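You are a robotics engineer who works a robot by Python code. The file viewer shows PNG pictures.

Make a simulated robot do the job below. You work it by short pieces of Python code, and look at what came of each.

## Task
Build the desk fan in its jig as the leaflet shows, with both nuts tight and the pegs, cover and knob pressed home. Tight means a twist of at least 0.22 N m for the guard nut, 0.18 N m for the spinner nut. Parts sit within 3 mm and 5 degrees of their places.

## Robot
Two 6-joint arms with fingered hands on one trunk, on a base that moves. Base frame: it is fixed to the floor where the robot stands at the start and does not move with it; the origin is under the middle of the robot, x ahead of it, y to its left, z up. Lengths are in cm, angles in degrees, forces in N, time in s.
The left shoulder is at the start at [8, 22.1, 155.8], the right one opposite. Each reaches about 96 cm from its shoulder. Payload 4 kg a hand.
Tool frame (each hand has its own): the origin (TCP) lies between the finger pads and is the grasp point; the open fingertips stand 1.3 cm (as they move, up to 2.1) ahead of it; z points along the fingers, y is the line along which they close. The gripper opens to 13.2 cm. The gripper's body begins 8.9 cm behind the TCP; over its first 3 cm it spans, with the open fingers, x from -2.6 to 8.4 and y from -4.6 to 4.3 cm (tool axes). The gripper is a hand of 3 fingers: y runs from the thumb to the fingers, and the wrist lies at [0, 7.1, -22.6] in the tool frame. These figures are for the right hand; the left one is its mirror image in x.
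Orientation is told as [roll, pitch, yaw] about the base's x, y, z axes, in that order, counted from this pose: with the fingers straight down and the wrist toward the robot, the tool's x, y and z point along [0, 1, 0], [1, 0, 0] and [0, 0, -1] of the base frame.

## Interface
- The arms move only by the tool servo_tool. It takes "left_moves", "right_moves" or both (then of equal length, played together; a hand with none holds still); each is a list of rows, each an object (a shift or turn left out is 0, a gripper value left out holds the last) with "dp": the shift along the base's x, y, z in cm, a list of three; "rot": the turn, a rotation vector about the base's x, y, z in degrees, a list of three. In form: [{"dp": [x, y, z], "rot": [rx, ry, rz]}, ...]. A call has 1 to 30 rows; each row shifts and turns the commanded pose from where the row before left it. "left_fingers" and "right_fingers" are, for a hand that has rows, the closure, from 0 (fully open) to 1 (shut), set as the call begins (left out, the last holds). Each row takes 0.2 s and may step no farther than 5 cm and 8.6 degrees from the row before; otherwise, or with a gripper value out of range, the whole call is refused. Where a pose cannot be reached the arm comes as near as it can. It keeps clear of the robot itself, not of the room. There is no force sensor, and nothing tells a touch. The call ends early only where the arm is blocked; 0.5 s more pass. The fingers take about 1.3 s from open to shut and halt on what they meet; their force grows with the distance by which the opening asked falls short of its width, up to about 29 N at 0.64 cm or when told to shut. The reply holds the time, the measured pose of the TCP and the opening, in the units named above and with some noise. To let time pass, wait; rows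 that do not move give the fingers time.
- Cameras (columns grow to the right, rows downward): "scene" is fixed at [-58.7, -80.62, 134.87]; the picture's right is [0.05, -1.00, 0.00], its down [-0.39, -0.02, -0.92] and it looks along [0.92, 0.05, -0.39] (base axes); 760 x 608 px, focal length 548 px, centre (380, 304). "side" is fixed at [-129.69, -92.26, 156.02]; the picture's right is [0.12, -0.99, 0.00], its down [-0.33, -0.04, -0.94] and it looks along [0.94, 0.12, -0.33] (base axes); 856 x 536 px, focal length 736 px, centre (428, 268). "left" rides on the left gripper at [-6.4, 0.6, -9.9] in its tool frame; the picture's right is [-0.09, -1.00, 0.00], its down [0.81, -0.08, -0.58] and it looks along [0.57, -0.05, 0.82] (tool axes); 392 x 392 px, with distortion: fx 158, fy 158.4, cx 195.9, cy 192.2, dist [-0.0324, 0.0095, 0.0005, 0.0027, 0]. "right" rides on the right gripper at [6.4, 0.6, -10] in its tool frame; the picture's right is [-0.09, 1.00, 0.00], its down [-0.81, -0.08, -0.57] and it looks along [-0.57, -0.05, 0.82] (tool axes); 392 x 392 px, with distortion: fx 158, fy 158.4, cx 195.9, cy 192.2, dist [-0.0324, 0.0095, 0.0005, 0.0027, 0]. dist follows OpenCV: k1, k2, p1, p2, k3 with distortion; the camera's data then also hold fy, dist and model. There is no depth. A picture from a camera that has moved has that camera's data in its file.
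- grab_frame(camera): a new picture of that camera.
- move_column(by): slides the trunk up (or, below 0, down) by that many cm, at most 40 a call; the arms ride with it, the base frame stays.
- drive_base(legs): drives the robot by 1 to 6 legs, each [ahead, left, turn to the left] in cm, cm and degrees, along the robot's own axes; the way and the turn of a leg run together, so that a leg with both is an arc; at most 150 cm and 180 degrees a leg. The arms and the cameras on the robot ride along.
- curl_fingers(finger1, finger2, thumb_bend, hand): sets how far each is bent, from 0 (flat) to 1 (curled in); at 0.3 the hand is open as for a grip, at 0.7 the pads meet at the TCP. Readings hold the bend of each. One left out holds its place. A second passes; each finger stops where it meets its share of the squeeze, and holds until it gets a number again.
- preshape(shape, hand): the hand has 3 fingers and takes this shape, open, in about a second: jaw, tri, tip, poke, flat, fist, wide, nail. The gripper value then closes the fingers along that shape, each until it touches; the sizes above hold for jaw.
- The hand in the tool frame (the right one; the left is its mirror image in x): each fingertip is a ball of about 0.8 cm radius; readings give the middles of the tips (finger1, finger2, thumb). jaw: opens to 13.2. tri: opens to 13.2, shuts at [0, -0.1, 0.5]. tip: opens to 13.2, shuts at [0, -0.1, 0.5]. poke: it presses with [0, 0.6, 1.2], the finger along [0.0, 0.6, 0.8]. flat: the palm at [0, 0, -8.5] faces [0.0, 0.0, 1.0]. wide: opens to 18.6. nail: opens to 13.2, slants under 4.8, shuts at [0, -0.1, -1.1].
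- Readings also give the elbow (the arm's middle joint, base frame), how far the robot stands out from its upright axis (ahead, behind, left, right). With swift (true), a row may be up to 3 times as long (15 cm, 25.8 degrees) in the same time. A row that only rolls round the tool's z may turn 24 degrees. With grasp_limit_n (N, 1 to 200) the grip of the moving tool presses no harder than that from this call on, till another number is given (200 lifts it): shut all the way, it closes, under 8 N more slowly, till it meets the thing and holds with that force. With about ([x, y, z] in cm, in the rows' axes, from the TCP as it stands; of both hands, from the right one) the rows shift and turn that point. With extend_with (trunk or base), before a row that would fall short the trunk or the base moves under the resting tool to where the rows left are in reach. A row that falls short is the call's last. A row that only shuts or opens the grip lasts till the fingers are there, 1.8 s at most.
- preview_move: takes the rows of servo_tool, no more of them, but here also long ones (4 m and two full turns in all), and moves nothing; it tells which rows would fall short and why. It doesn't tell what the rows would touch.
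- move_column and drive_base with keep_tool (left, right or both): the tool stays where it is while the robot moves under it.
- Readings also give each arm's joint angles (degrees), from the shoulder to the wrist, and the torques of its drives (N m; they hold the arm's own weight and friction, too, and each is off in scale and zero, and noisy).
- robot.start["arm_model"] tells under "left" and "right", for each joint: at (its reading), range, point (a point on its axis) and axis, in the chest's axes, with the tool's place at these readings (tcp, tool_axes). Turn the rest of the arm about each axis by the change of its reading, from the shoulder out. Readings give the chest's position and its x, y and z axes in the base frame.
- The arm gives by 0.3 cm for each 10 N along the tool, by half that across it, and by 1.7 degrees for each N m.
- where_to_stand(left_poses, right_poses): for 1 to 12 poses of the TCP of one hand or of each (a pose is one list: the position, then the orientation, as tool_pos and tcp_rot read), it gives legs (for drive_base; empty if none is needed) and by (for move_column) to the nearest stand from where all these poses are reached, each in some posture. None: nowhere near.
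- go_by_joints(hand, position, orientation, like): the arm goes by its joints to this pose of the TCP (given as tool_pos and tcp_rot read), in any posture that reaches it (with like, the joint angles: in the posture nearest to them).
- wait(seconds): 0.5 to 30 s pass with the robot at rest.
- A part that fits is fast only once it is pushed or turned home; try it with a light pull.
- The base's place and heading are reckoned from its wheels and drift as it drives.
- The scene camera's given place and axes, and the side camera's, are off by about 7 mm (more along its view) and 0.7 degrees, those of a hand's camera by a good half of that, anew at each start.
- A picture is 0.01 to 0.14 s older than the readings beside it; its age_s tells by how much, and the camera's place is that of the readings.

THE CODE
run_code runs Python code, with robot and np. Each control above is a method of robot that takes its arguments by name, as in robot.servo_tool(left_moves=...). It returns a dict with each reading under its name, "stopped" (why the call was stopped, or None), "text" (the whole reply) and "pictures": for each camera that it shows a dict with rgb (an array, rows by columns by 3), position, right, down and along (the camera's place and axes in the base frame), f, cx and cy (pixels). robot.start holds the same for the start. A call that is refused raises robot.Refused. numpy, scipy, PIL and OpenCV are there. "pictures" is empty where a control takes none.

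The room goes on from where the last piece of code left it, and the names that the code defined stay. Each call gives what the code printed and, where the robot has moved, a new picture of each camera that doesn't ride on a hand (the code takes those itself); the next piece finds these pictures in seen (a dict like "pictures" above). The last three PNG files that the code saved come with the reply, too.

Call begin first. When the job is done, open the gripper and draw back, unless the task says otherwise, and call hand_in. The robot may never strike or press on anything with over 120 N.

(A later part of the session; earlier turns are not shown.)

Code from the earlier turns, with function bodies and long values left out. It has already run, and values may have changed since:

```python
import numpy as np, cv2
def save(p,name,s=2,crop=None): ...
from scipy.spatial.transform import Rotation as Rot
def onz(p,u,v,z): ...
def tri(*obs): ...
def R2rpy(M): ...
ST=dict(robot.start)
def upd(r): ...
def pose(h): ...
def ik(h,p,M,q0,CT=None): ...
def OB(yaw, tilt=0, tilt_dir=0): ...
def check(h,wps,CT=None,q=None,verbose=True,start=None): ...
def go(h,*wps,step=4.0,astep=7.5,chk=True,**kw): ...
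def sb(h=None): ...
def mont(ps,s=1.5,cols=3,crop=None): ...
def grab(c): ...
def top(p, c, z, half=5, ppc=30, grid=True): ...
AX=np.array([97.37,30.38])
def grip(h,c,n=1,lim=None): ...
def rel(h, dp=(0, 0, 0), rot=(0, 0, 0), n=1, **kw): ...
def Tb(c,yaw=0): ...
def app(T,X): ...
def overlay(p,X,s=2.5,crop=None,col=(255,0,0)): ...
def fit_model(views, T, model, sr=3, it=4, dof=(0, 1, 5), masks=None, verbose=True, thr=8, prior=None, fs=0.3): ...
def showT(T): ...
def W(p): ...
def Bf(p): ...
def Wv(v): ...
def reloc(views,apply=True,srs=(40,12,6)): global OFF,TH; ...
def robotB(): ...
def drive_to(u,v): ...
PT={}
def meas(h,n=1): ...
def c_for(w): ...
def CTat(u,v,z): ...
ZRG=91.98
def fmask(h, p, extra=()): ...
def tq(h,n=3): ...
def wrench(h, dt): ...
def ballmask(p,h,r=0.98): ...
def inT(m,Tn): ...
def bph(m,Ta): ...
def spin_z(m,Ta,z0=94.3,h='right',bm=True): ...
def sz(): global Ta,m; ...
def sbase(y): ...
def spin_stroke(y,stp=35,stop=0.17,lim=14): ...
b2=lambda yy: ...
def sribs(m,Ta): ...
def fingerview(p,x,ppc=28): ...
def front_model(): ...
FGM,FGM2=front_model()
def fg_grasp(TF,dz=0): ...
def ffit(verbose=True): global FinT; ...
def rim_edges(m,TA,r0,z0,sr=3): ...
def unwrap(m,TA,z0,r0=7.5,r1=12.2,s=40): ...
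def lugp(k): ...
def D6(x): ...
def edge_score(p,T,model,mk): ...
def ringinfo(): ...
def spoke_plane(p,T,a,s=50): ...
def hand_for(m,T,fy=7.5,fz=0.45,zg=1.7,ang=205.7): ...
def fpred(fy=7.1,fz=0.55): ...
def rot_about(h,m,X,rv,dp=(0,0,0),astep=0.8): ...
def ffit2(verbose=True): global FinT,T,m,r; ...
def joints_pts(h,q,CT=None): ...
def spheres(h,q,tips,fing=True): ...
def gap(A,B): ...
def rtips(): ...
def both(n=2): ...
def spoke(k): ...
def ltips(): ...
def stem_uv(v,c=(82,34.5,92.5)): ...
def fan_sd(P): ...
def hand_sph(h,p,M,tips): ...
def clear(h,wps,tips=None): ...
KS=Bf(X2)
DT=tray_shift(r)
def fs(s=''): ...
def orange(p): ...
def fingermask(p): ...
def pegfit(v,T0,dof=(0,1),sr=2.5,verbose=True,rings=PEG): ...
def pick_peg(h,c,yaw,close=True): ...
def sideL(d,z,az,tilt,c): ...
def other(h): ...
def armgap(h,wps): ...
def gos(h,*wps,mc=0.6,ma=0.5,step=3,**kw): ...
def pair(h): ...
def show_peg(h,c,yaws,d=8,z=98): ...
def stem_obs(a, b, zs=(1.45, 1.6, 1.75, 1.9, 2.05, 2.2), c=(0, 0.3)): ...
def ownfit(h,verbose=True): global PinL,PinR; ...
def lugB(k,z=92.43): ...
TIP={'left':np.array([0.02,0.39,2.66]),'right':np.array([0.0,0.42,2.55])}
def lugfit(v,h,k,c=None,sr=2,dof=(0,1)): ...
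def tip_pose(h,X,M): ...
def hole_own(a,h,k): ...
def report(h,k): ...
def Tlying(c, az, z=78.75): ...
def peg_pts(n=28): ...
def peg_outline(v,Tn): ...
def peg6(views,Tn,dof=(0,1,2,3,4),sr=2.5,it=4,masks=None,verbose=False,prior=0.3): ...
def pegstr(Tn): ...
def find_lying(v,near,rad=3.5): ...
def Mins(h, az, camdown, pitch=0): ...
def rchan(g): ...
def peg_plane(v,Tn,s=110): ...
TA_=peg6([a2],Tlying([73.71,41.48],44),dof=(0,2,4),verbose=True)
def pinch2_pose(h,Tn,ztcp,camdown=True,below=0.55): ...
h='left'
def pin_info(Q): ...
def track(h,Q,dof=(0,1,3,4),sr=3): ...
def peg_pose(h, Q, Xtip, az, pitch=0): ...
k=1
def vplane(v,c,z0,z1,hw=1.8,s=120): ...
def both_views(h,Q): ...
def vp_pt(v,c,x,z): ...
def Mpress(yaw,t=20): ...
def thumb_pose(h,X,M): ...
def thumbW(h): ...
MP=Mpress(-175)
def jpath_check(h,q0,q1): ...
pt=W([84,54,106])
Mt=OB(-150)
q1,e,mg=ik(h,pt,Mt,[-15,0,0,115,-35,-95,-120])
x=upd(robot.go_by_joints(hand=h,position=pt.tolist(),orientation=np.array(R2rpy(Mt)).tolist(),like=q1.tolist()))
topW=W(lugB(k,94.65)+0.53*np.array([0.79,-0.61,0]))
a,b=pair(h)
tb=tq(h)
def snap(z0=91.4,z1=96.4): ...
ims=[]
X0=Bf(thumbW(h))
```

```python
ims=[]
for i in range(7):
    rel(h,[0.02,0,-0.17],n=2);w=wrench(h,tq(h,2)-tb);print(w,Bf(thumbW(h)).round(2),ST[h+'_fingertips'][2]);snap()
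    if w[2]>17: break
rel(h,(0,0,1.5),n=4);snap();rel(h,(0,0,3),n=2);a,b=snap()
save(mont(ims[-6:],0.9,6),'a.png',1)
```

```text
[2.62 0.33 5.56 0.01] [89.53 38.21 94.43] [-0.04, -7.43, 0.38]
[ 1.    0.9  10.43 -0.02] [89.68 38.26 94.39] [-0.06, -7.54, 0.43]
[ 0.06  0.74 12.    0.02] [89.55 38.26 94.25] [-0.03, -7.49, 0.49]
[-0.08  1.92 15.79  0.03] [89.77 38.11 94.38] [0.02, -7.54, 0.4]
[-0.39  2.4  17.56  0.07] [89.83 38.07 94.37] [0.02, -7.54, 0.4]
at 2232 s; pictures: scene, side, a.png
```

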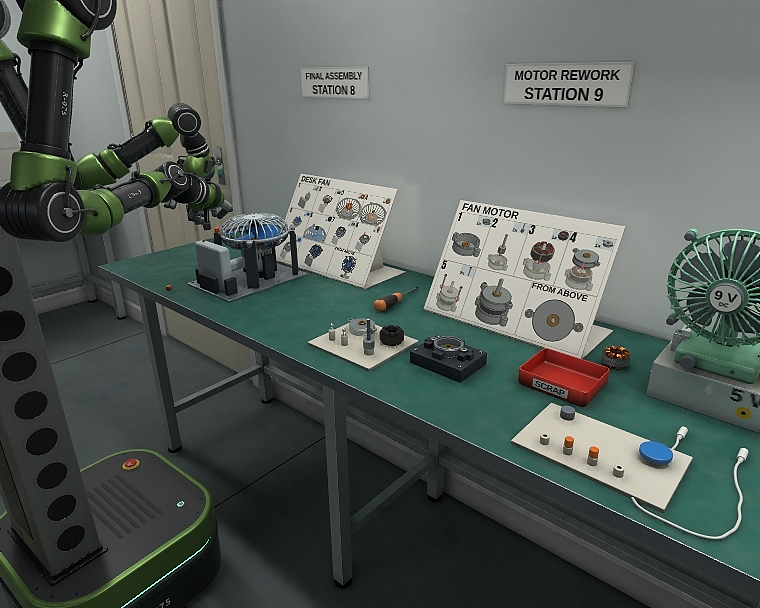

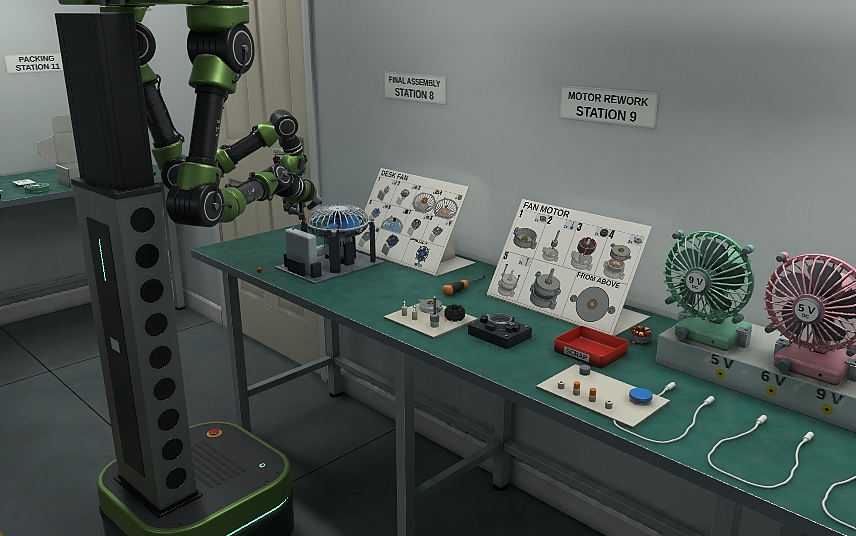

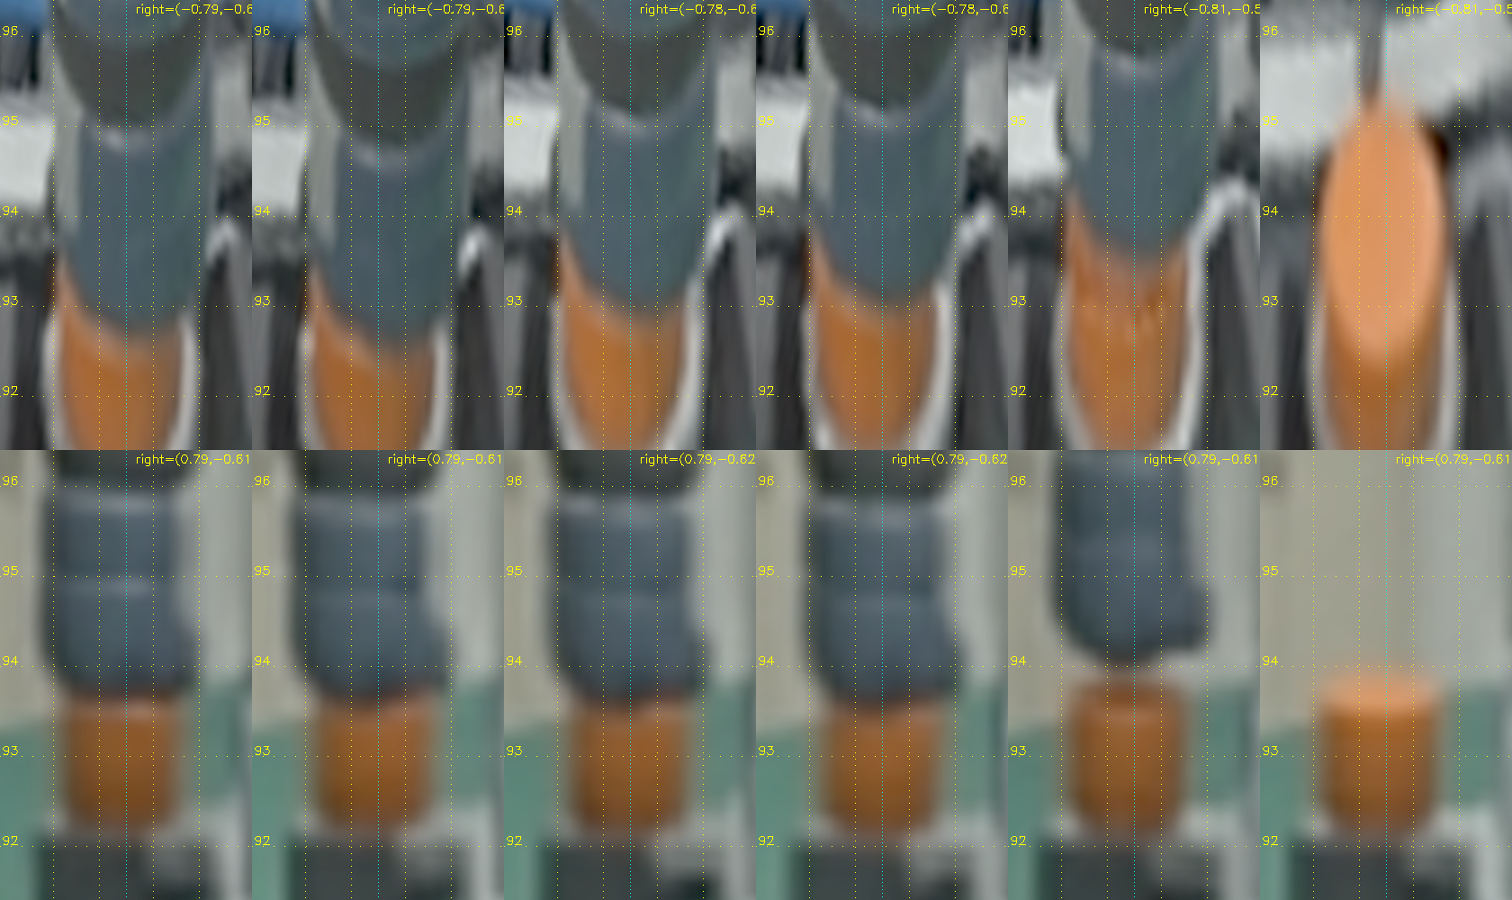

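```python
gos(h,(W([84,48,104]),OB(-150)));gos('right',(W([80,16,103]),OB(140,20,55)),(W([84,8,103]),OB(128)))
pk=pinch2_pose('left',TA_,79.5)
def seq(h,CT,wps,q0):
    q,e,mg=ik(h,*wps[0],q0,CT);out=[];st=wps[0];worst=mg;q5=[]
    for w_ in wps[1:]:
        p,M=st;p1,M1=w_;rv=Rot.from_matrix(M1@M.T).as_rotvec();n=int(max(2,np.linalg.norm(p1-p)/5,np.degrees(np.linalg.norm(rv))/10))
        for i in range(1,n+1):
            q,e1,m_=ik(h,p+(p1-p)*i/n,Rot.from_rotvec(rv*i/n).as_matrix()@M,q,CT);worst=min(worst,m_);e=max(e,e1);q5.append(q[5])
        st=w_;out.append(q.round(0).tolist())
    return round(e,2),round(worst),round(max(q5)),out
for (uu,vv,zz) in ((38,42,148),(38,50,148),(42,50,148),(42,58,148)):
    CT=CTat(uu,vv,zz);q0=[-15,0,0,115,-35,-95,-120]
    print(uu,vv,zz,'pick',seq('left',CT,[(W([80,52,100]),OB(-160)),(pk[0]+[0,0,15],pk[1]),pk],q0))
    for az in (-70,-85,-100):
        print('    ins',az,seq('left',CT,[(W([90,55,100]),OB(-170)),(W([103,46,100]),Mins('left',az,True,40)),(W([104,44,98]),Mins('left',az,True,0)),(W(lugB(0,95)),Mins('left',az,True,0))],q0))
```

```text
38 42 148 pick (np.float64(0.0), 9, -46, [[-43.0, -12.0, 0.0, 119.0, -11.0, -71.0, -163.0], [-43.0, -11.0, 0.0, 93.0, -14.0, -46.0, -157.0]])
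    ins -70 (np.float64(0.0), -5, -23, [[-7.0, 13.0, 0.0, 91.0, 7.0, -59.0, -112.0], [-2.0, 13.0, 0.0, 64.0, 81.0, -30.0, -159.0], [-9.0, 19.0, 0.0, 50.0, 99.0, -23.0, -177.0]])
    ins -85 (np.float64(0.0), -18, -42, [[-4.0, 18.0, 0.0, 83.0, 21.0, -61.0, -133.0], [2.0, 24.0, 0.0, 48.0, 85.0, -48.0, -171.0], [-5.0, 34.0, 0.0, 25.0, 102.0, -42.0, -190.0]])
    ins -100 (np.float64(3.08), -20, -53, [[-2.0, 25.0, 0.0, 73.0, 32.0, -66.0, -151.0], [3.0, 44.0, 0.0, 12.0, 89.0, -61.0, -190.0], [-3.0, 43.0, 0.0, 12.0, 93.0, -53.0, -192.0]])
38 50 148 pick (np.float64(0.0), 18, -49, [[-52.0, -3.0, 0.0, 110.0, -17.0, -73.0, -154.0], [-53.0, -2.0, 0.0, 85.0, -21.0, -49.0, -145.0]])
    ins -70 (np.float64(0.0), -20, -16, [[-17.0, 16.0, 0.0, 87.0, -1.0, -57.0, -101.0], [-12.0, 14.0, 0.0, 62.0, 81.0, -21.0, -157.0], [-18.0, 23.0, 0.0, 43.0, 117.0, -16.0, -192.0]])
    ins -85 (np.float64(0.41), -30, -36, [[-13.0, 20.0, 0.0, 80.0, 15.0, -57.0, -123.0], [-7.0, 25.0, 0.0, 47.0, 88.0, -39.0, -171.0], [-14.0, 40.0, 0.0, 12.0, 116.0, -37.0, -202.0]])
    ins -100 (np.float64(3.69), -20, -45, [[-11.0, 26.0, 0.0, 71.0, 28.0, -61.0, -144.0], [-5.0, 44.0, 0.0, 12.0, 94.0, -54.0, -191.0], [-11.0, 43.0, 0.0, 12.0, 98.0, -45.0, -192.0]])
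42 50 148 pick (np.float64(0.0), 19, -51, [[-58.0, -6.0, 0.0, 114.0, -20.0, -75.0, -149.0], [-58.0, -6.0, 0.0, 88.0, -25.0, -51.0, -138.0]])
    ins -70 (np.float64(0.0), -5, -13, [[-18.0, 10.0, 0.0, 95.0, -3.0, -59.0, -100.0], [-13.0, 7.0, 0.0, 71.0, 74.0, -20.0, -149.0], [-20.0, 15.0, 0.0, 56.0, 103.0, -13.0, -177.0]])
    ins -85 (np.float64(0.0), -9, -32, [[-14.0, 14.0, 0.0, 89.0, 13.0, -60.0, -122.0], [-8.0, 16.0, 0.0, 60.0, 82.0, -39.0, -163.0], [-15.0, 25.0, 0.0, 41.0, 99.0, -32.0, -181.0]])
    ins -100 (np.float64(1.33), -23, -48, [[-11.0, 20.0, 0.0, 81.0, 26.0, -63.0, -141.0], [-5.0, 29.0, 0.0, 39.0, 86.0, -54.0, -176.0], [-12.0, 41.0, 0.0, 12.0, 100.0, -48.0, -195.0]])
42 58 148 pick (np.float64(0.0), 16, -53, [[-64.0, 4.0, 0.0, 102.0, -23.0, -76.0, -143.0], [-64.0, 5.0, 0.0, 76.0, -28.0, -53.0, -131.0]])
    ins -70 (np.float64(0.0), -52, -6, [[-28.0, 15.0, 0.0, 88.0, -10.0, -59.0, -89.0], [-23.0, 12.0, 0.0, 66.0, 70.0, -10.0, -142.0], [-29.0, 22.0, 0.0, 45.0, 153.0, -8.0, -224.0]])
    ins -85 (np.float64(0.0), -28, -27, [[-23.0, 18.0, 0.0, 84.0, 6.0, -57.0, -112.0], [-17.0, 20.0, 0.0, 54.0, 86.0, -29.0, -165.0], [-23.0, 34.0, 0.0, 25.0, 119.0, -27.0, -200.0]])
    ins -100 (np.float64(2.66), -24, -40, [[-20.0, 23.0, 0.0, 76.0, 21.0, -58.0, -133.0], [-14.0, 34.0, 0.0, 30.0, 92.0, -46.0, -181.0], [-20.0, 43.0, 0.0, 12.0, 106.0, -40.0, -196.0]])
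at 2236 s; pictures: scene, side
```

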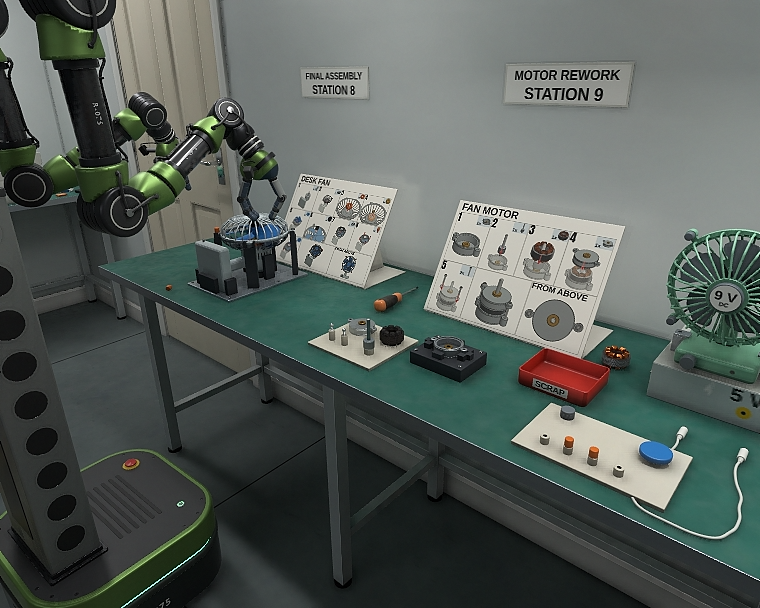

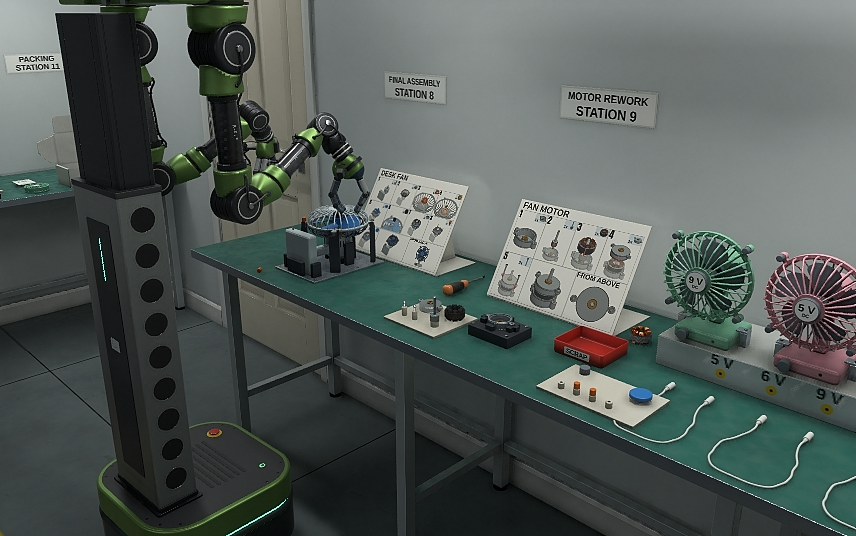

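```python
q0=[-15,0,0,115,-35,-95,-120]
for (uu,vv,zz) in ((42,42,140),(42,42,134),(44,46,138)):
    CT=CTat(uu,vv,zz)
    print(uu,vv,zz,'pick',seq('left',CT,[(W([80,52,100]),OB(-160)),(pk[0]+[0,0,15],pk[1]),pk],q0)[:3])
    for az in (-80,-95):
        print('    lug0',az,seq('left',CT,[(W([90,55,100]),OB(-170)),(W([103,46,100]),Mins('left',az,True,40)),(W([104,44,98]),Mins('left',az,True,0)),(W(lugB(0,95)),Mins('left',az,True,0))],q0))
for (uu,vv,zz) in ((34,10,150),(34,0,150),(34,20,150)):
    CT=CTat(uu,vv,zz)
    for az in (30,45):
        print(uu,vv,zz,'L lug2',az,seq('left',CT,[(W([84,20,103]),OB(-120)),(W([85,17,100]),Mins('left',az,True,40)),(W([86,19,98]),Mins('left',az,True,0)),(W(lugB(2,95)),Mins('left',az,True,0))],q0))
pr=pinch2_pose('right',TA_,79.5,camdown=False)
for (uu,vv,zz) in ((40,32,148),(36,32,140),(36,22,140),(36,22,134)):
    CT=CTat(uu,vv,zz);print(uu,vv,zz,'R pick',seq('right',CT,[(W([75,30,103]),OB(150)),(pr[0]+[0,0,15],pr[1]),pr],q0)[:3])
    for az in (30,44):
        print('    R lug2 camup',az,seq('right',CT,[(W([84,15,103]),OB(120)),(W([85,17,100]),Mins('right',az,False,40)),(W([86,19,98]),Mins('right',az,False,0)),(W(lugB(2,95)),Mins('right',az,False,0))],q0))
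```

```text
42 42 140 pick (np.float64(0.0), 9, -60)
    lug0 -80 (np.float64(0.0), 12, -38, [[-5.0, 13.0, 0.0, 104.0, 15.0, -74.0, -122.0], [1.0, 9.0, 0.0, 83.0, 66.0, -47.0, -142.0], [-6.0, 12.0, 0.0, 74.0, 69.0, -38.0, -146.0]])
    lug0 -95 (np.float64(0.0), 12, -53, [[-3.0, 19.0, 0.0, 96.0, 26.0, -78.0, -138.0], [3.0, 19.0, 0.0, 69.0, 73.0, -62.0, -154.0], [-4.0, 22.0, 0.0, 59.0, 77.0, -53.0, -159.0]])
42 42 134 pick (np.float64(0.0), 1, -70)
    lug0 -80 (np.float64(0.0), 9, -42, [[-5.0, 17.0, 0.0, 109.0, 14.0, -83.0, -119.0], [1.0, 9.0, 0.0, 93.0, 58.0, -52.0, -130.0], [-6.0, 11.0, 0.0, 85.0, 58.0, -42.0, -131.0]])
    lug0 -95 (np.float64(0.0), 9, -57, [[-3.0, 22.0, 0.0, 102.0, 26.0, -86.0, -134.0], [3.0, 18.0, 0.0, 80.0, 68.0, -65.0, -143.0], [-4.0, 21.0, 0.0, 72.0, 69.0, -57.0, -146.0]])
44 46 138 pick (np.float64(0.0), 5, -66)
    lug0 -80 (np.float64(0.0), 15, -34, [[-11.0, 12.0, 0.0, 109.0, 10.0, -77.0, -116.0], [-4.0, 6.0, 0.0, 90.0, 60.0, -44.0, -133.0], [-12.0, 9.0, 0.0, 81.0, 61.0, -34.0, -135.0]])
    lug0 -95 (np.float64(0.0), 15, -50, [[-8.0, 17.0, 0.0, 102.0, 23.0, -79.0, -132.0], [-1.0, 15.0, 0.0, 78.0, 69.0, -59.0, -146.0], [-8.0, 19.0, 0.0, 68.0, 72.0, -50.0, -151.0]])
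34 10 150 L lug2 30 (np.float64(0.0), -8, -100, [[-41.0, 9.0, 0.0, 93.0, -44.0, -123.0, 4.0], [-47.0, 8.0, 0.0, 67.0, -67.0, -108.0, 42.0], [-40.0, 10.0, 0.0, 59.0, -69.0, -100.0, 45.0]])
34 10 150 L lug2 45 (np.float64(0.0), -16, -109, [[-40.0, 15.0, 0.0, 84.0, -37.0, -131.0, 19.0], [-46.0, 19.0, 0.0, 51.0, -59.0, -118.0, 52.0], [-40.0, 23.0, 0.0, 39.0, -60.0, -109.0, 57.0]])
34 0 150 L lug2 30 (np.float64(0.0), -1, -89, [[-29.0, -0.0, 0.0, 103.0, -47.0, -116.0, -6.0], [-36.0, -3.0, 0.0, 80.0, -71.0, -99.0, 36.0], [-27.0, 0.0, 0.0, 71.0, -73.0, -89.0, 39.0]])
34 0 150 L lug2 45 (np.float64(0.0), -11, -101, [[-29.0, 6.0, 0.0, 96.0, -43.0, -126.0, 7.0], [-36.0, 7.0, 0.0, 68.0, -66.0, -112.0, 43.0], [-29.0, 11.0, 0.0, 58.0, -67.0, -103.0, 47.0]])
34 20 150 L lug2 30 (np.float64(0.0), -11, -104, [[-49.0, 20.0, 0.0, 78.0, -39.0, -126.0, 15.0], [-55.0, 23.0, 0.0, 45.0, -61.0, -112.0, 52.0], [-49.0, 26.0, 0.0, 34.0, -62.0, -104.0, 56.0]])
34 20 150 L lug2 45 (np.float64(2.26), -16, -106, [[-48.0, 27.0, 0.0, 66.0, -30.0, -130.0, 32.0], [-53.0, 42.0, 0.0, 12.0, -47.0, -112.0, 71.0], [-48.0, 40.0, 0.0, 12.0, -51.0, -106.0, 69.0]])
40 32 148 R pick (np.float64(0.0), 7, -81)
    R lug2 camup 30 (np.float64(0.0), -20, -73, [[13.0, -15.0, 0.0, 121.0, 48.0, -107.0, 20.0], [20.0, -21.0, 0.0, 99.0, 75.0, -84.0, -30.0], [9.0, -15.0, 0.0, 90.0, 78.0, -73.0, -32.0]])
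    R lug2 camup 44 (np.float64(0.0), -22, -91, [[15.0, -9.0, 0.0, 116.0, 48.0, -119.0, 9.0], [23.0, -12.0, 0.0, 92.0, 72.0, -101.0, -33.0], [14.0, -8.0, 0.0, 83.0, 73.0, -91.0, -35.0]])
36 32 140 R pick (np.float64(0.0), -1, -88)
    R lug2 camup 30 (np.float64(0.0), -32, -75, [[11.0, -5.0, 0.0, 126.0, 52.0, -115.0, 33.0], [17.0, -17.0, 0.0, 110.0, 74.0, -85.0, -15.0], [8.0, -13.0, 0.0, 101.0, 74.0, -75.0, -17.0]])
    R lug2 camup 44 (np.float64(0.0), -34, -93, [[13.0, 1.0, 0.0, 120.0, 55.0, -126.0, 23.0], [20.0, -9.0, 0.0, 103.0, 75.0, -102.0, -19.0], [13.0, -5.0, 0.0, 94.0, 74.0, -93.0, -22.0]])
36 22 140 R pick (np.float64(0.0), -3, -89)
    R lug2 camup 30 (np.float64(0.0), -31, -57, [[-7.0, -6.0, 0.0, 127.0, 46.0, -104.0, 44.0], [-5.0, -19.0, 0.0, 111.0, 71.0, -64.0, -9.0], [-11.0, -12.0, 0.0, 101.0, 72.0, -57.0, -11.0]])
    R lug2 camup 44 (np.float64(0.0), -32, -77, [[-3.0, -1.0, 0.0, 121.0, 52.0, -115.0, 33.0], [2.0, -12.0, 0.0, 105.0, 74.0, -85.0, -14.0], [-4.0, -6.0, 0.0, 95.0, 74.0, -77.0, -17.0]])
36 22 134 R pick (np.float64(0.0), -9, -97)
    R lug2 camup 30 (np.float64(0.0), -40, -60, [[-7.0, -1.0, 0.0, 133.0, 48.0, -111.0, 53.0], [-5.0, -19.0, 0.0, 121.0, 67.0, -68.0, 1.0], [-11.0, -13.0, 0.0, 111.0, 66.0, -60.0, 0.0]])
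    R lug2 camup 44 (np.float64(0.0), -42, -80, [[-3.0, 4.0, 0.0, 127.0, 56.0, -121.0, 43.0], [2.0, -11.0, 0.0, 115.0, 73.0, -88.0, -5.0], [-4.0, -6.0, 0.0, 105.0, 72.0, -80.0, -7.0]])
at 2236 s; pictures: none, as the robot has not moved
```

```python
sb(); print(robotB())
```

```text
left t 2236.3 B [ 83.755  48.058 104.037] rpy [   0.1      0.1   -149.961] open 13.2 q [ -19.1   -3.5  127.4  -28.5  -93.7 -142. ]
right t 2236.3 B [ 83.843   7.84  103.207] rpy [  0.2    -0.2   128.139] open 2.6 q [  -4.8   -4.9  127.2  -33.3  -97.3 -133.7]
(array([39.785, 32.055]), np.float64(1.6387715318167366))
at 2236 s; pictures: none, as the robot has not moved
```

```python
print(PT, DT, KS, TIP, pegstr(TA_))
```

```text
{'nut': array([ 81.689, -77.693,  80.29 ,   2.447]), 'spacer': array([ 85.304, -83.249,  79.833,   0.888]), 'cover': array([ 82.084, -87.737,  80.449,   2.339]), 'knob': array([ 83.675, -72.108,  80.437,   1.186]), 'spin': array([ 79.529, -70.294,  80.232,   1.427]), 'peg0': array([ 74.942, -72.527,  81.611,   0.671]), 'peg1': array([ 74.829, -76.523,  81.684,   0.649]), 'peg2': array([ 74.744, -80.495,  81.682,   0.647]), 'peg3': array([ 74.661, -84.567,  81.561,   0.66 ])} [0.131 0.211 0.   ] [82.63  34.278 92.602] {'left': array([0.02, 0.39, 2.66]), 'right': array([0.  , 0.42, 2.55])} head centre [73.8  41.49 78.75] stem az 39.1 el 0.0
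at 2236 s; pictures: none, as the robot has not moved
```

```python
a=grab('left');b=grab('right');s=grab('side');sc=grab('scene')
save(mont([a,b],s=2,cols=2),'h.png',1);save(s,'side.png',1.5);save(sc,'scene.png',1.5)
```

```text
at 2236 s; pictures: h.png, side.png, scene.png
```

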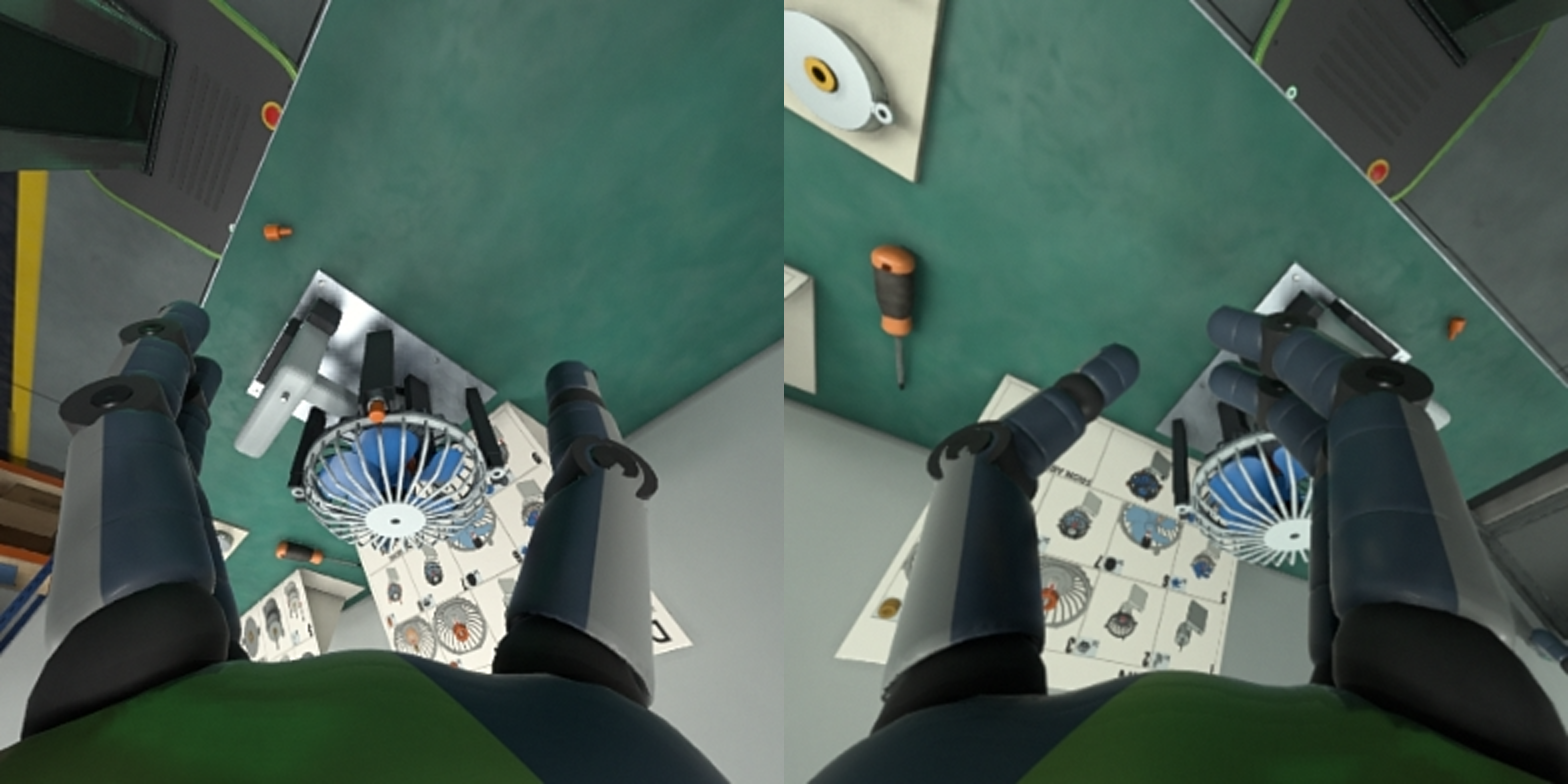

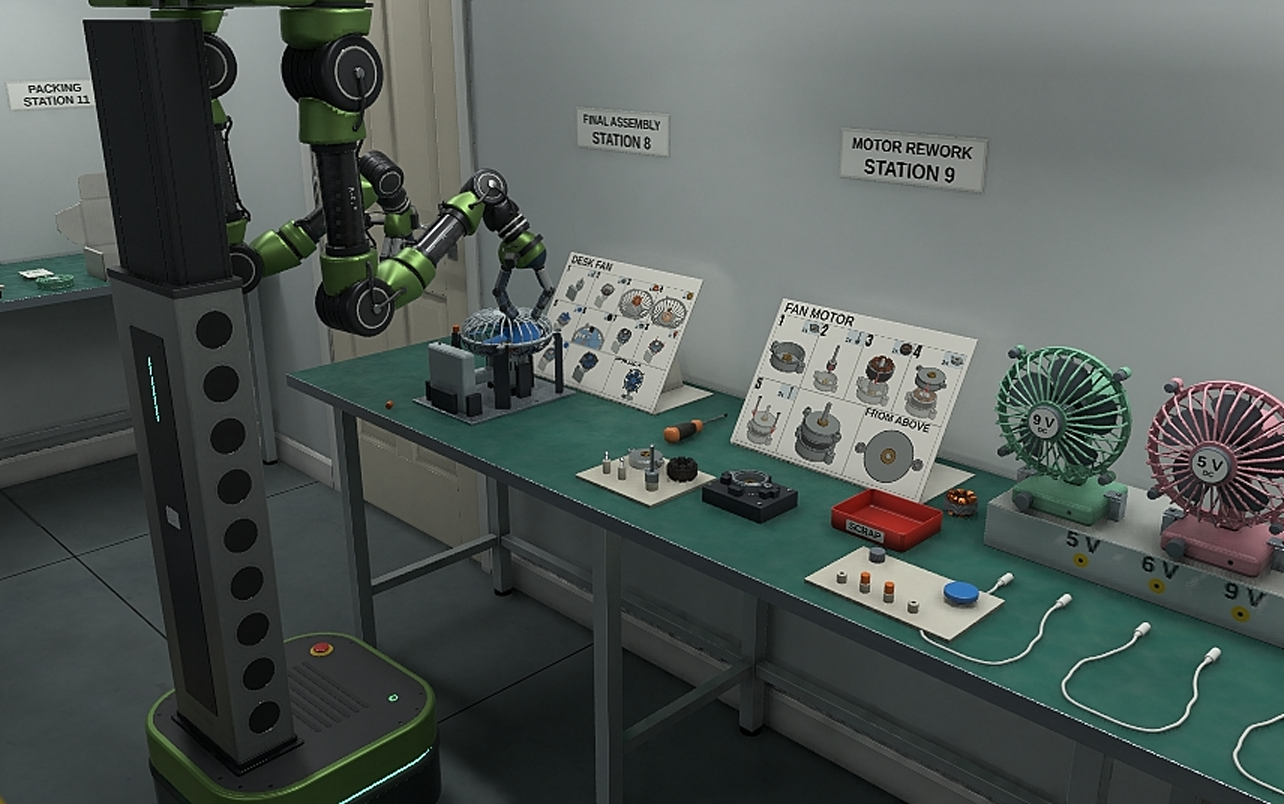

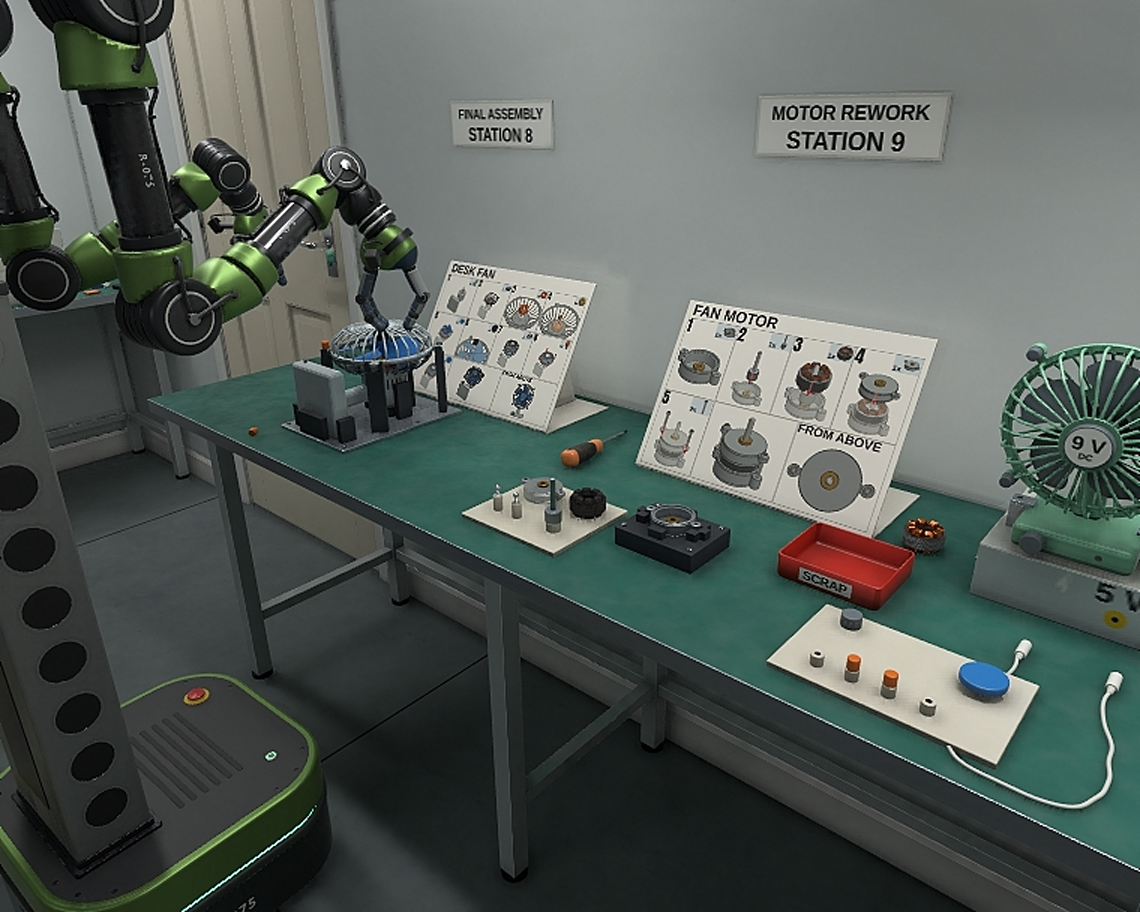

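```python
print({k:v for k,v in ST.items() if 'stand' in k or 'out' in k or 'base' in k or 'chest' in k})
for (u,v) in [(350/1.5,420/1.5),(608/1.5,535/1.5)]:
    print(Bf(onz(s,u,v,74)))
print(Bf(onz(s,368/1.5,640/1.5,15)))
for st in [(40,42,140),(42,42,140),(42,44,142),(40,46,142),(42,46,140),(40,44,140),(41,45,141)]:
    CT=CTat(*st);q0=np.array([-19.1,-3.5,0,127.4,-28.5,-93.7,-142.])
    q0=np.array(ST['left_joint angles'],float)
    p,M=pinch2_pose('left',TA_,79.55)
    r1=seq('left',CT,[(W([90,55,100]),OB(-170)),(p+[0,0,12],M),(p,M)],q0)
    out=[]
    for az in(-80,-90):
        r2=seq('left',CT,[(W([90,55,100]),OB(-170)),(W([103,46,100]),Mins('left',az,True,40)),(W([104,44,98]),Mins('left',az,True,0)),(W(lugB(0,95)),Mins('left',az,True,0))],q0)
        out.append(r2[:3])
    print(st,r1[:3],out)
print(ST['left_joint angles'])
```

```text
{'stands out': [52.8, 29.0, 31.2, 31.0], 'chest position': [52.31, 0.51, 148.57], 'chest axes': [[0.7752, -0.6317, -0.0016], [0.6317, 0.7752, 0.0002], [0.0011, -0.0012, 1.0]], "left joints allow a turn about the tool's z of": [30.0, -40.0], "right joints allow a turn about the tool's z of": [30.0, -40.0], 'left hand out of reach, approached as far as the arm can': "row 3 (row 3: the arm would meet the robot's body; short by 1.5 cm and 0.0 degrees)"}
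[65.417 49.731 73.937]
[ 70.355 -29.725  73.937]
[68.66  57.541 14.937]
(40, 42, 140) (np.float64(0.0), 9, -59) [(np.float64(0.0), 12, -37), (np.float64(0.0), 12, -48)]
(42, 42, 140) (np.float64(0.0), 11, -60) [(np.float64(0.0), 12, -38), (np.float64(0.0), 12, -48)]
(42, 44, 142) (np.float64(0.0), 15, -58) [(np.float64(0.0), 16, -34), (np.float64(0.0), 12, -45)]
(40, 46, 142) (np.float64(0.0), 15, -58) [(np.float64(0.0), 17, -32), (np.float64(0.0), 9, -43)]
(42, 46, 140) (np.float64(0.0), 16, -62) [(np.float64(0.0), 17, -33), (np.float64(0.0), 17, -44)]
(40, 44, 140) (np.float64(0.0), 12, -60) [(np.float64(0.0), 14, -35), (np.float64(0.0), 14, -46)]
(41, 45, 141) (np.float64(0.0), 14, -60) [(np.float64(0.0), 16, -33), (np.float64(0.0), 14, -44)]
[-19.1, -3.5, 0.0, 127.4, -28.5, -93.7, -142.0]
at 2236 s; pictures: none, as the robot has not moved
```

```python
X=tri((s,321/1.5,652/1.5),(sc,197/1.5,696/1.5));print(X)
X=X[0] if isinstance(X,tuple) else X
zb=X[2]-1.5
print(Bf(X))
for uv in [(437,705),(425,680),(390,655),(350,637),(320,633),(430,730)]:
    print(uv,Bf(onz(s,uv[0]/1.5,uv[1]/1.5,zb)).round(1))
print('leg foot scene',Bf(onz(sc,262/1.5,672/1.5,1)))
X2=tri((s,352/1.5,418/1.5),(sc,228/1.5,452/1.5));print(X2)
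print('mid leg foot',Bf(onz(sc,513/1.5,876/1.5,1)))
save(mont([s['rgb'][380:536,80:320]],s=5,cols=1),'a.png',1)
```

```text
(array([79.204,  7.502, 18.22 ]), array([0.366, 0.366]))
[55.694 54.655 18.157]
(437, 705) [65.3 21.6 16.7]
(425, 680) [68.5 31.5 16.7]
(390, 655) [67.9 45.7 16.7]
(350, 637) [64.9 59.  16.7]
(320, 633) [60.4 65.4 16.7]
(430, 730) [59.5 15.1 16.7]
leg foot scene [78.309 74.402  0.937]
(array([113.548,   9.095,  61.707]), array([1.288, 1.288]))
mid leg foot [ 81.817 -16.998   0.937]
at 2236 s; pictures: a.png
```

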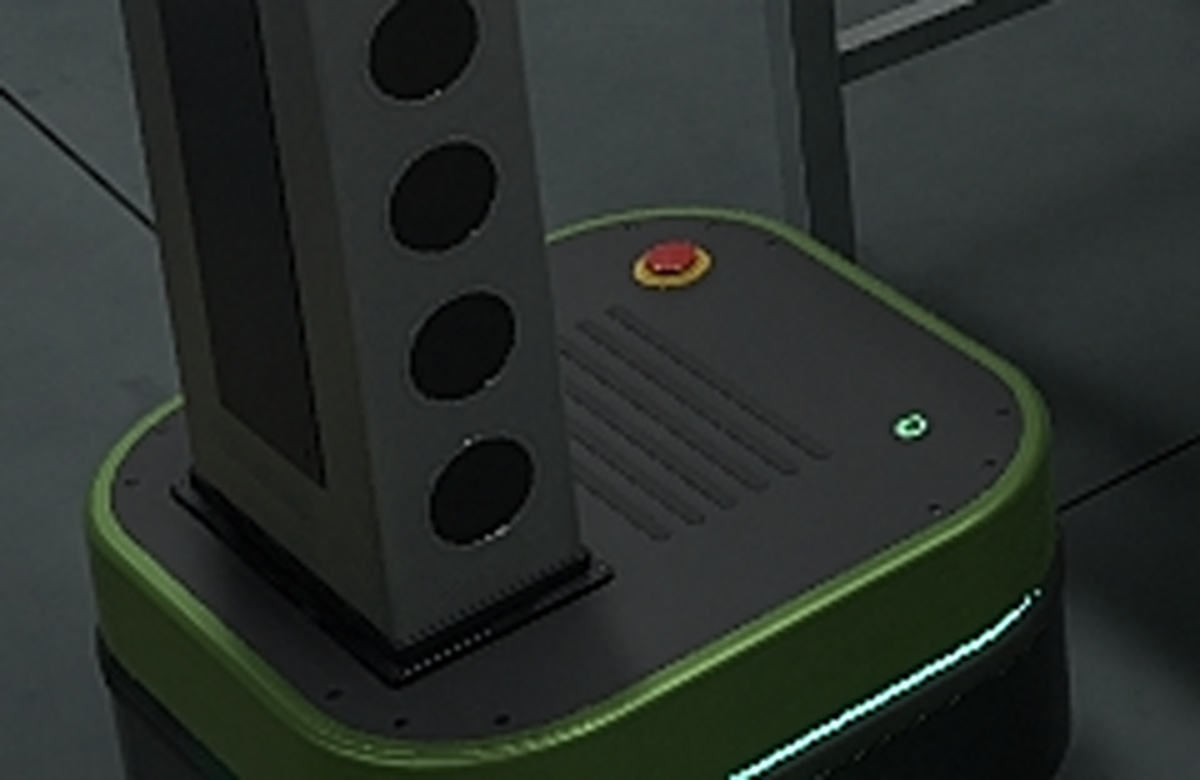

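```python
go('left',(W([86,48,112]),OB(-150)));go('right',(W([86,4,112]),OB(128)))
drive_to(41,45)
upd(robot.move_column(by=float(141-ST['chest position'][2])));print(ST['chest position']);sb()
grip('right',0)
print(check('right',[(W([96,10,105]),OB(115))]),check('left',[(W([98,46,105]),OB(-130))]))
```

```text
(array([41.16 , 44.893]), np.float64(0.13877153181673663))
[61.81, 9.44, 140.9]
left t 2242.7 B [ 88.047  59.594 104.547] rpy [  -0.       0.2   -151.561] open 13.2 q [ -18.     7.4  130.7  -29.  -105.7 -149.6]
right t 2242.7 B [ 86.716  15.752 104.377] rpy [ -0.1     0.1   126.339] open 2.6 q [   2.2    6.   132.3  -31.8 -107.5 -146.9]
[   8.   21.    0.  111.  -34. -105. -140.] 0.0 10
[ -30.   30.    0.   96.  -43. -112. -121.] 0.0 3
(np.float64(7.680779272857991e-14), np.float64(8.571803346602593)) (np.float64(3.6971083709363757e-14), np.float64(3.350068567609867))
at 2244 s; pictures: scene, side
```

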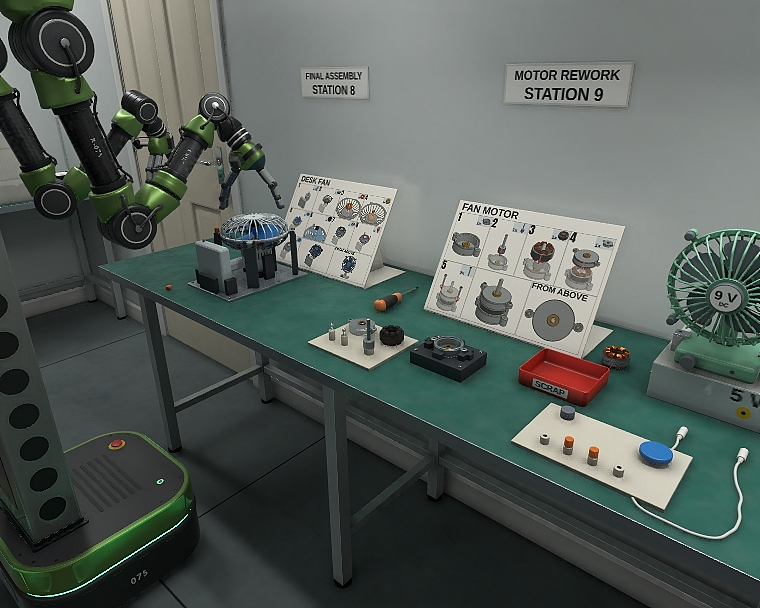

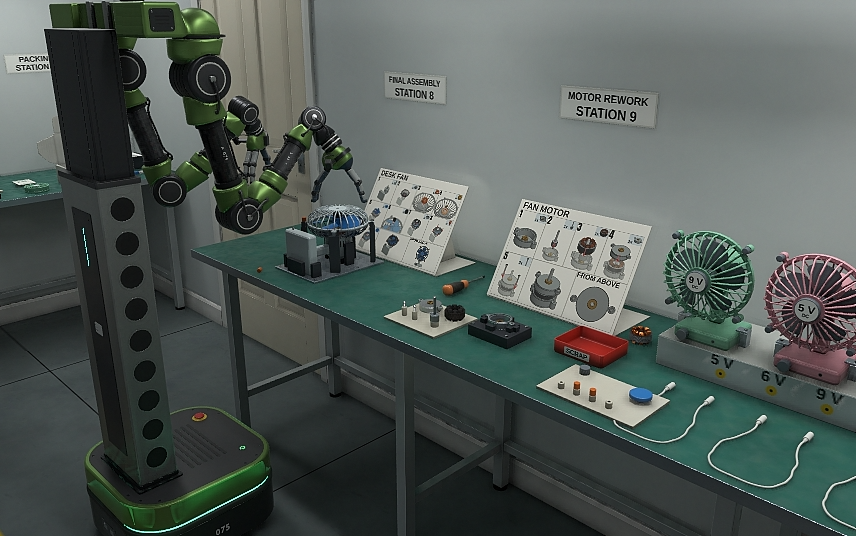

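```python
gos('right',(W([96,10,105]),OB(115)));gos('left',(W([98,47,104.5]),OB(-133)))
a,b=pair('right');reloc([a,b]);TA=Tb([*AX,ZRG],-0.9)
Tg=fit_model([a,b],TA,FGM2,sr=2.5,dof=(0,1,2,5),masks=[fmask('right',a),fmask('left',b)]);showT(Tg)
save(np.hstack([overlay(a,app(Tg,FGM2[:,:3]),2),overlay(b,app(Tg,FGM2[:,:3]),2)]),'a.png',1)
```

```text
reloc n [109, 94] med 0.13 axis shift [-0.033 -0.117 -0.079] dTH -0.02
fit (array([97.45, 30.29, 91.89]), array([ 0.  ,  0.  , -1.09])) n 284 med 0.47
at 2248 s; pictures: scene, side, a.png
```

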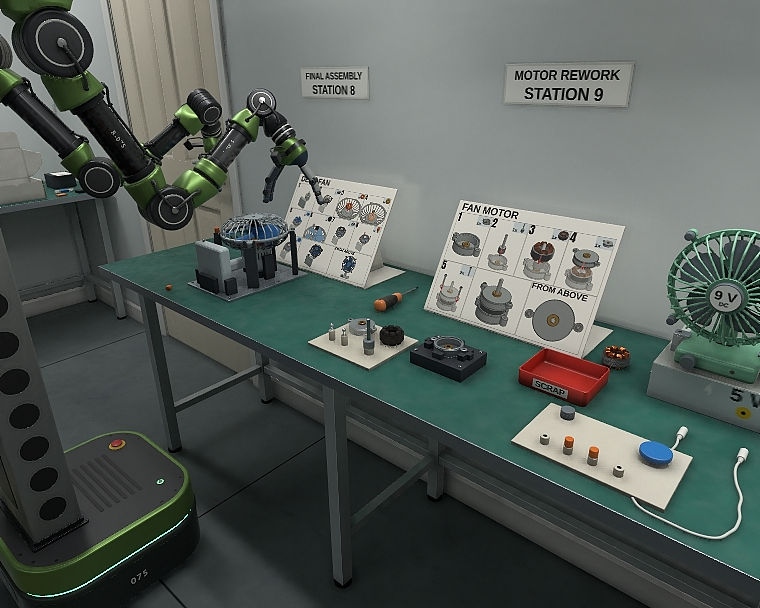

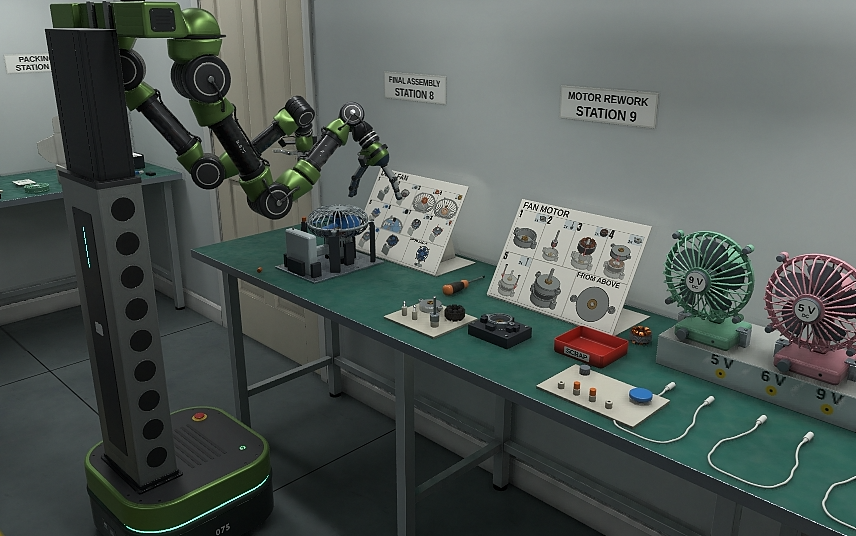

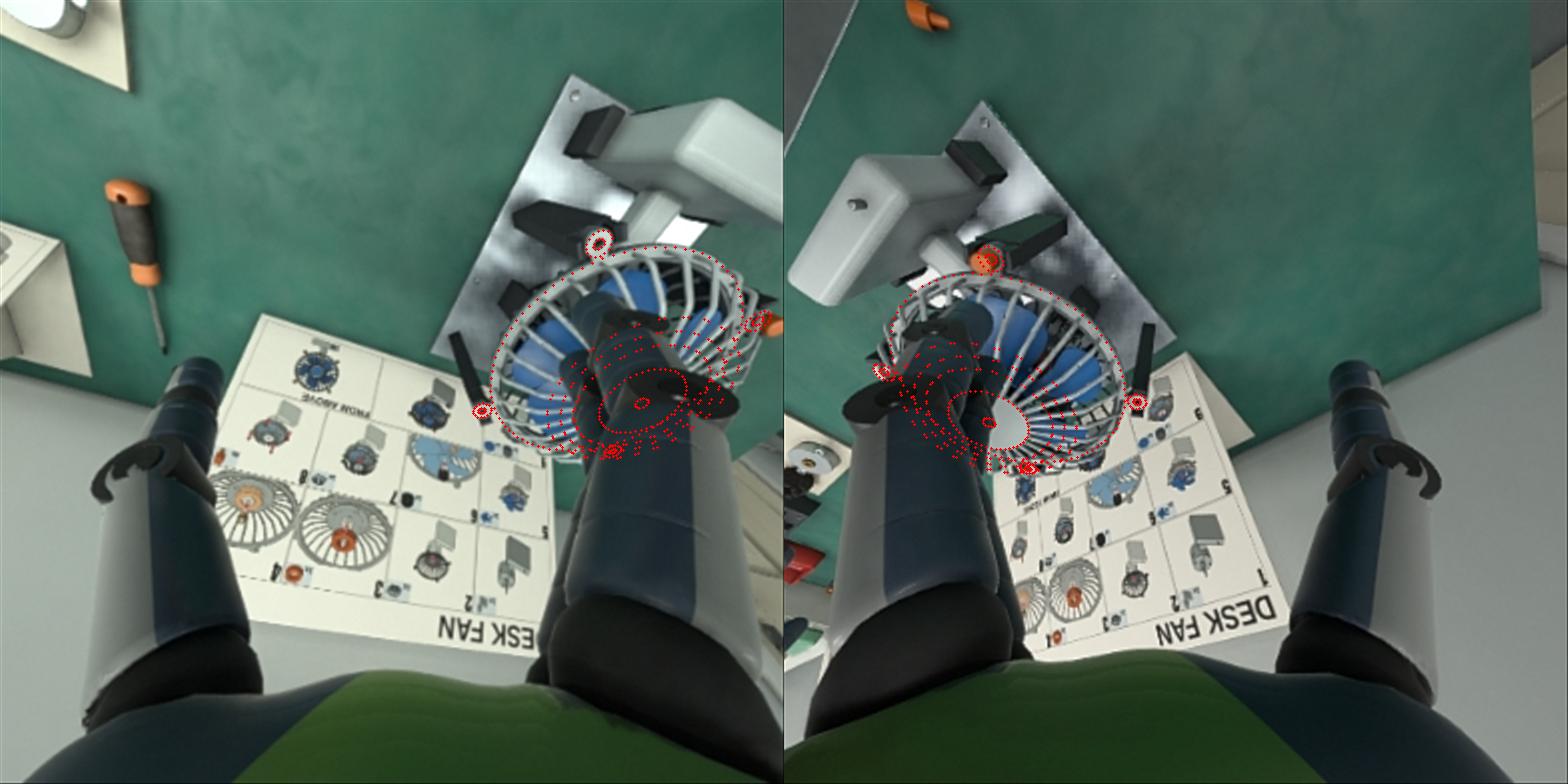

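```python
h='left'
gos('right',(W([90,6,104]),OB(120)))
TA_=Tlying([73.8,41.49],39.1)
p,M=pinch2_pose(h,TA_,79.55);print(Bf(p))
grip(h,c_for(2.6))
gos(h,(W([90,55,100]),OB(-170)),(W([76,47,96]),M),(p+[0,0,11],M));sb(h)
a=meas(h);TA_=find_lying(a,[73.8,41.5])
save(np.hstack([cv2.resize(a['rgb'],(784,784),interpolation=cv2.INTER_CUBIC),cv2.resize(top(a,[77,39],78.5,8,49),(784,784))]),'a.png',1)
```

```text
[73.452 40.907 79.55 ]
left t 2255.2 B [73.61  40.854 90.547] rpy [ -0.4    -1.8   153.662] open 2.5 q [ -51.5  -10.4  123.6  -15.8  -78.2 -156.6]
peg head centre [73.79 41.47 78.75] stem az 38.7 el 0.0 n 64 med 0.24
at 2256 s; pictures: scene, side, a.png
```

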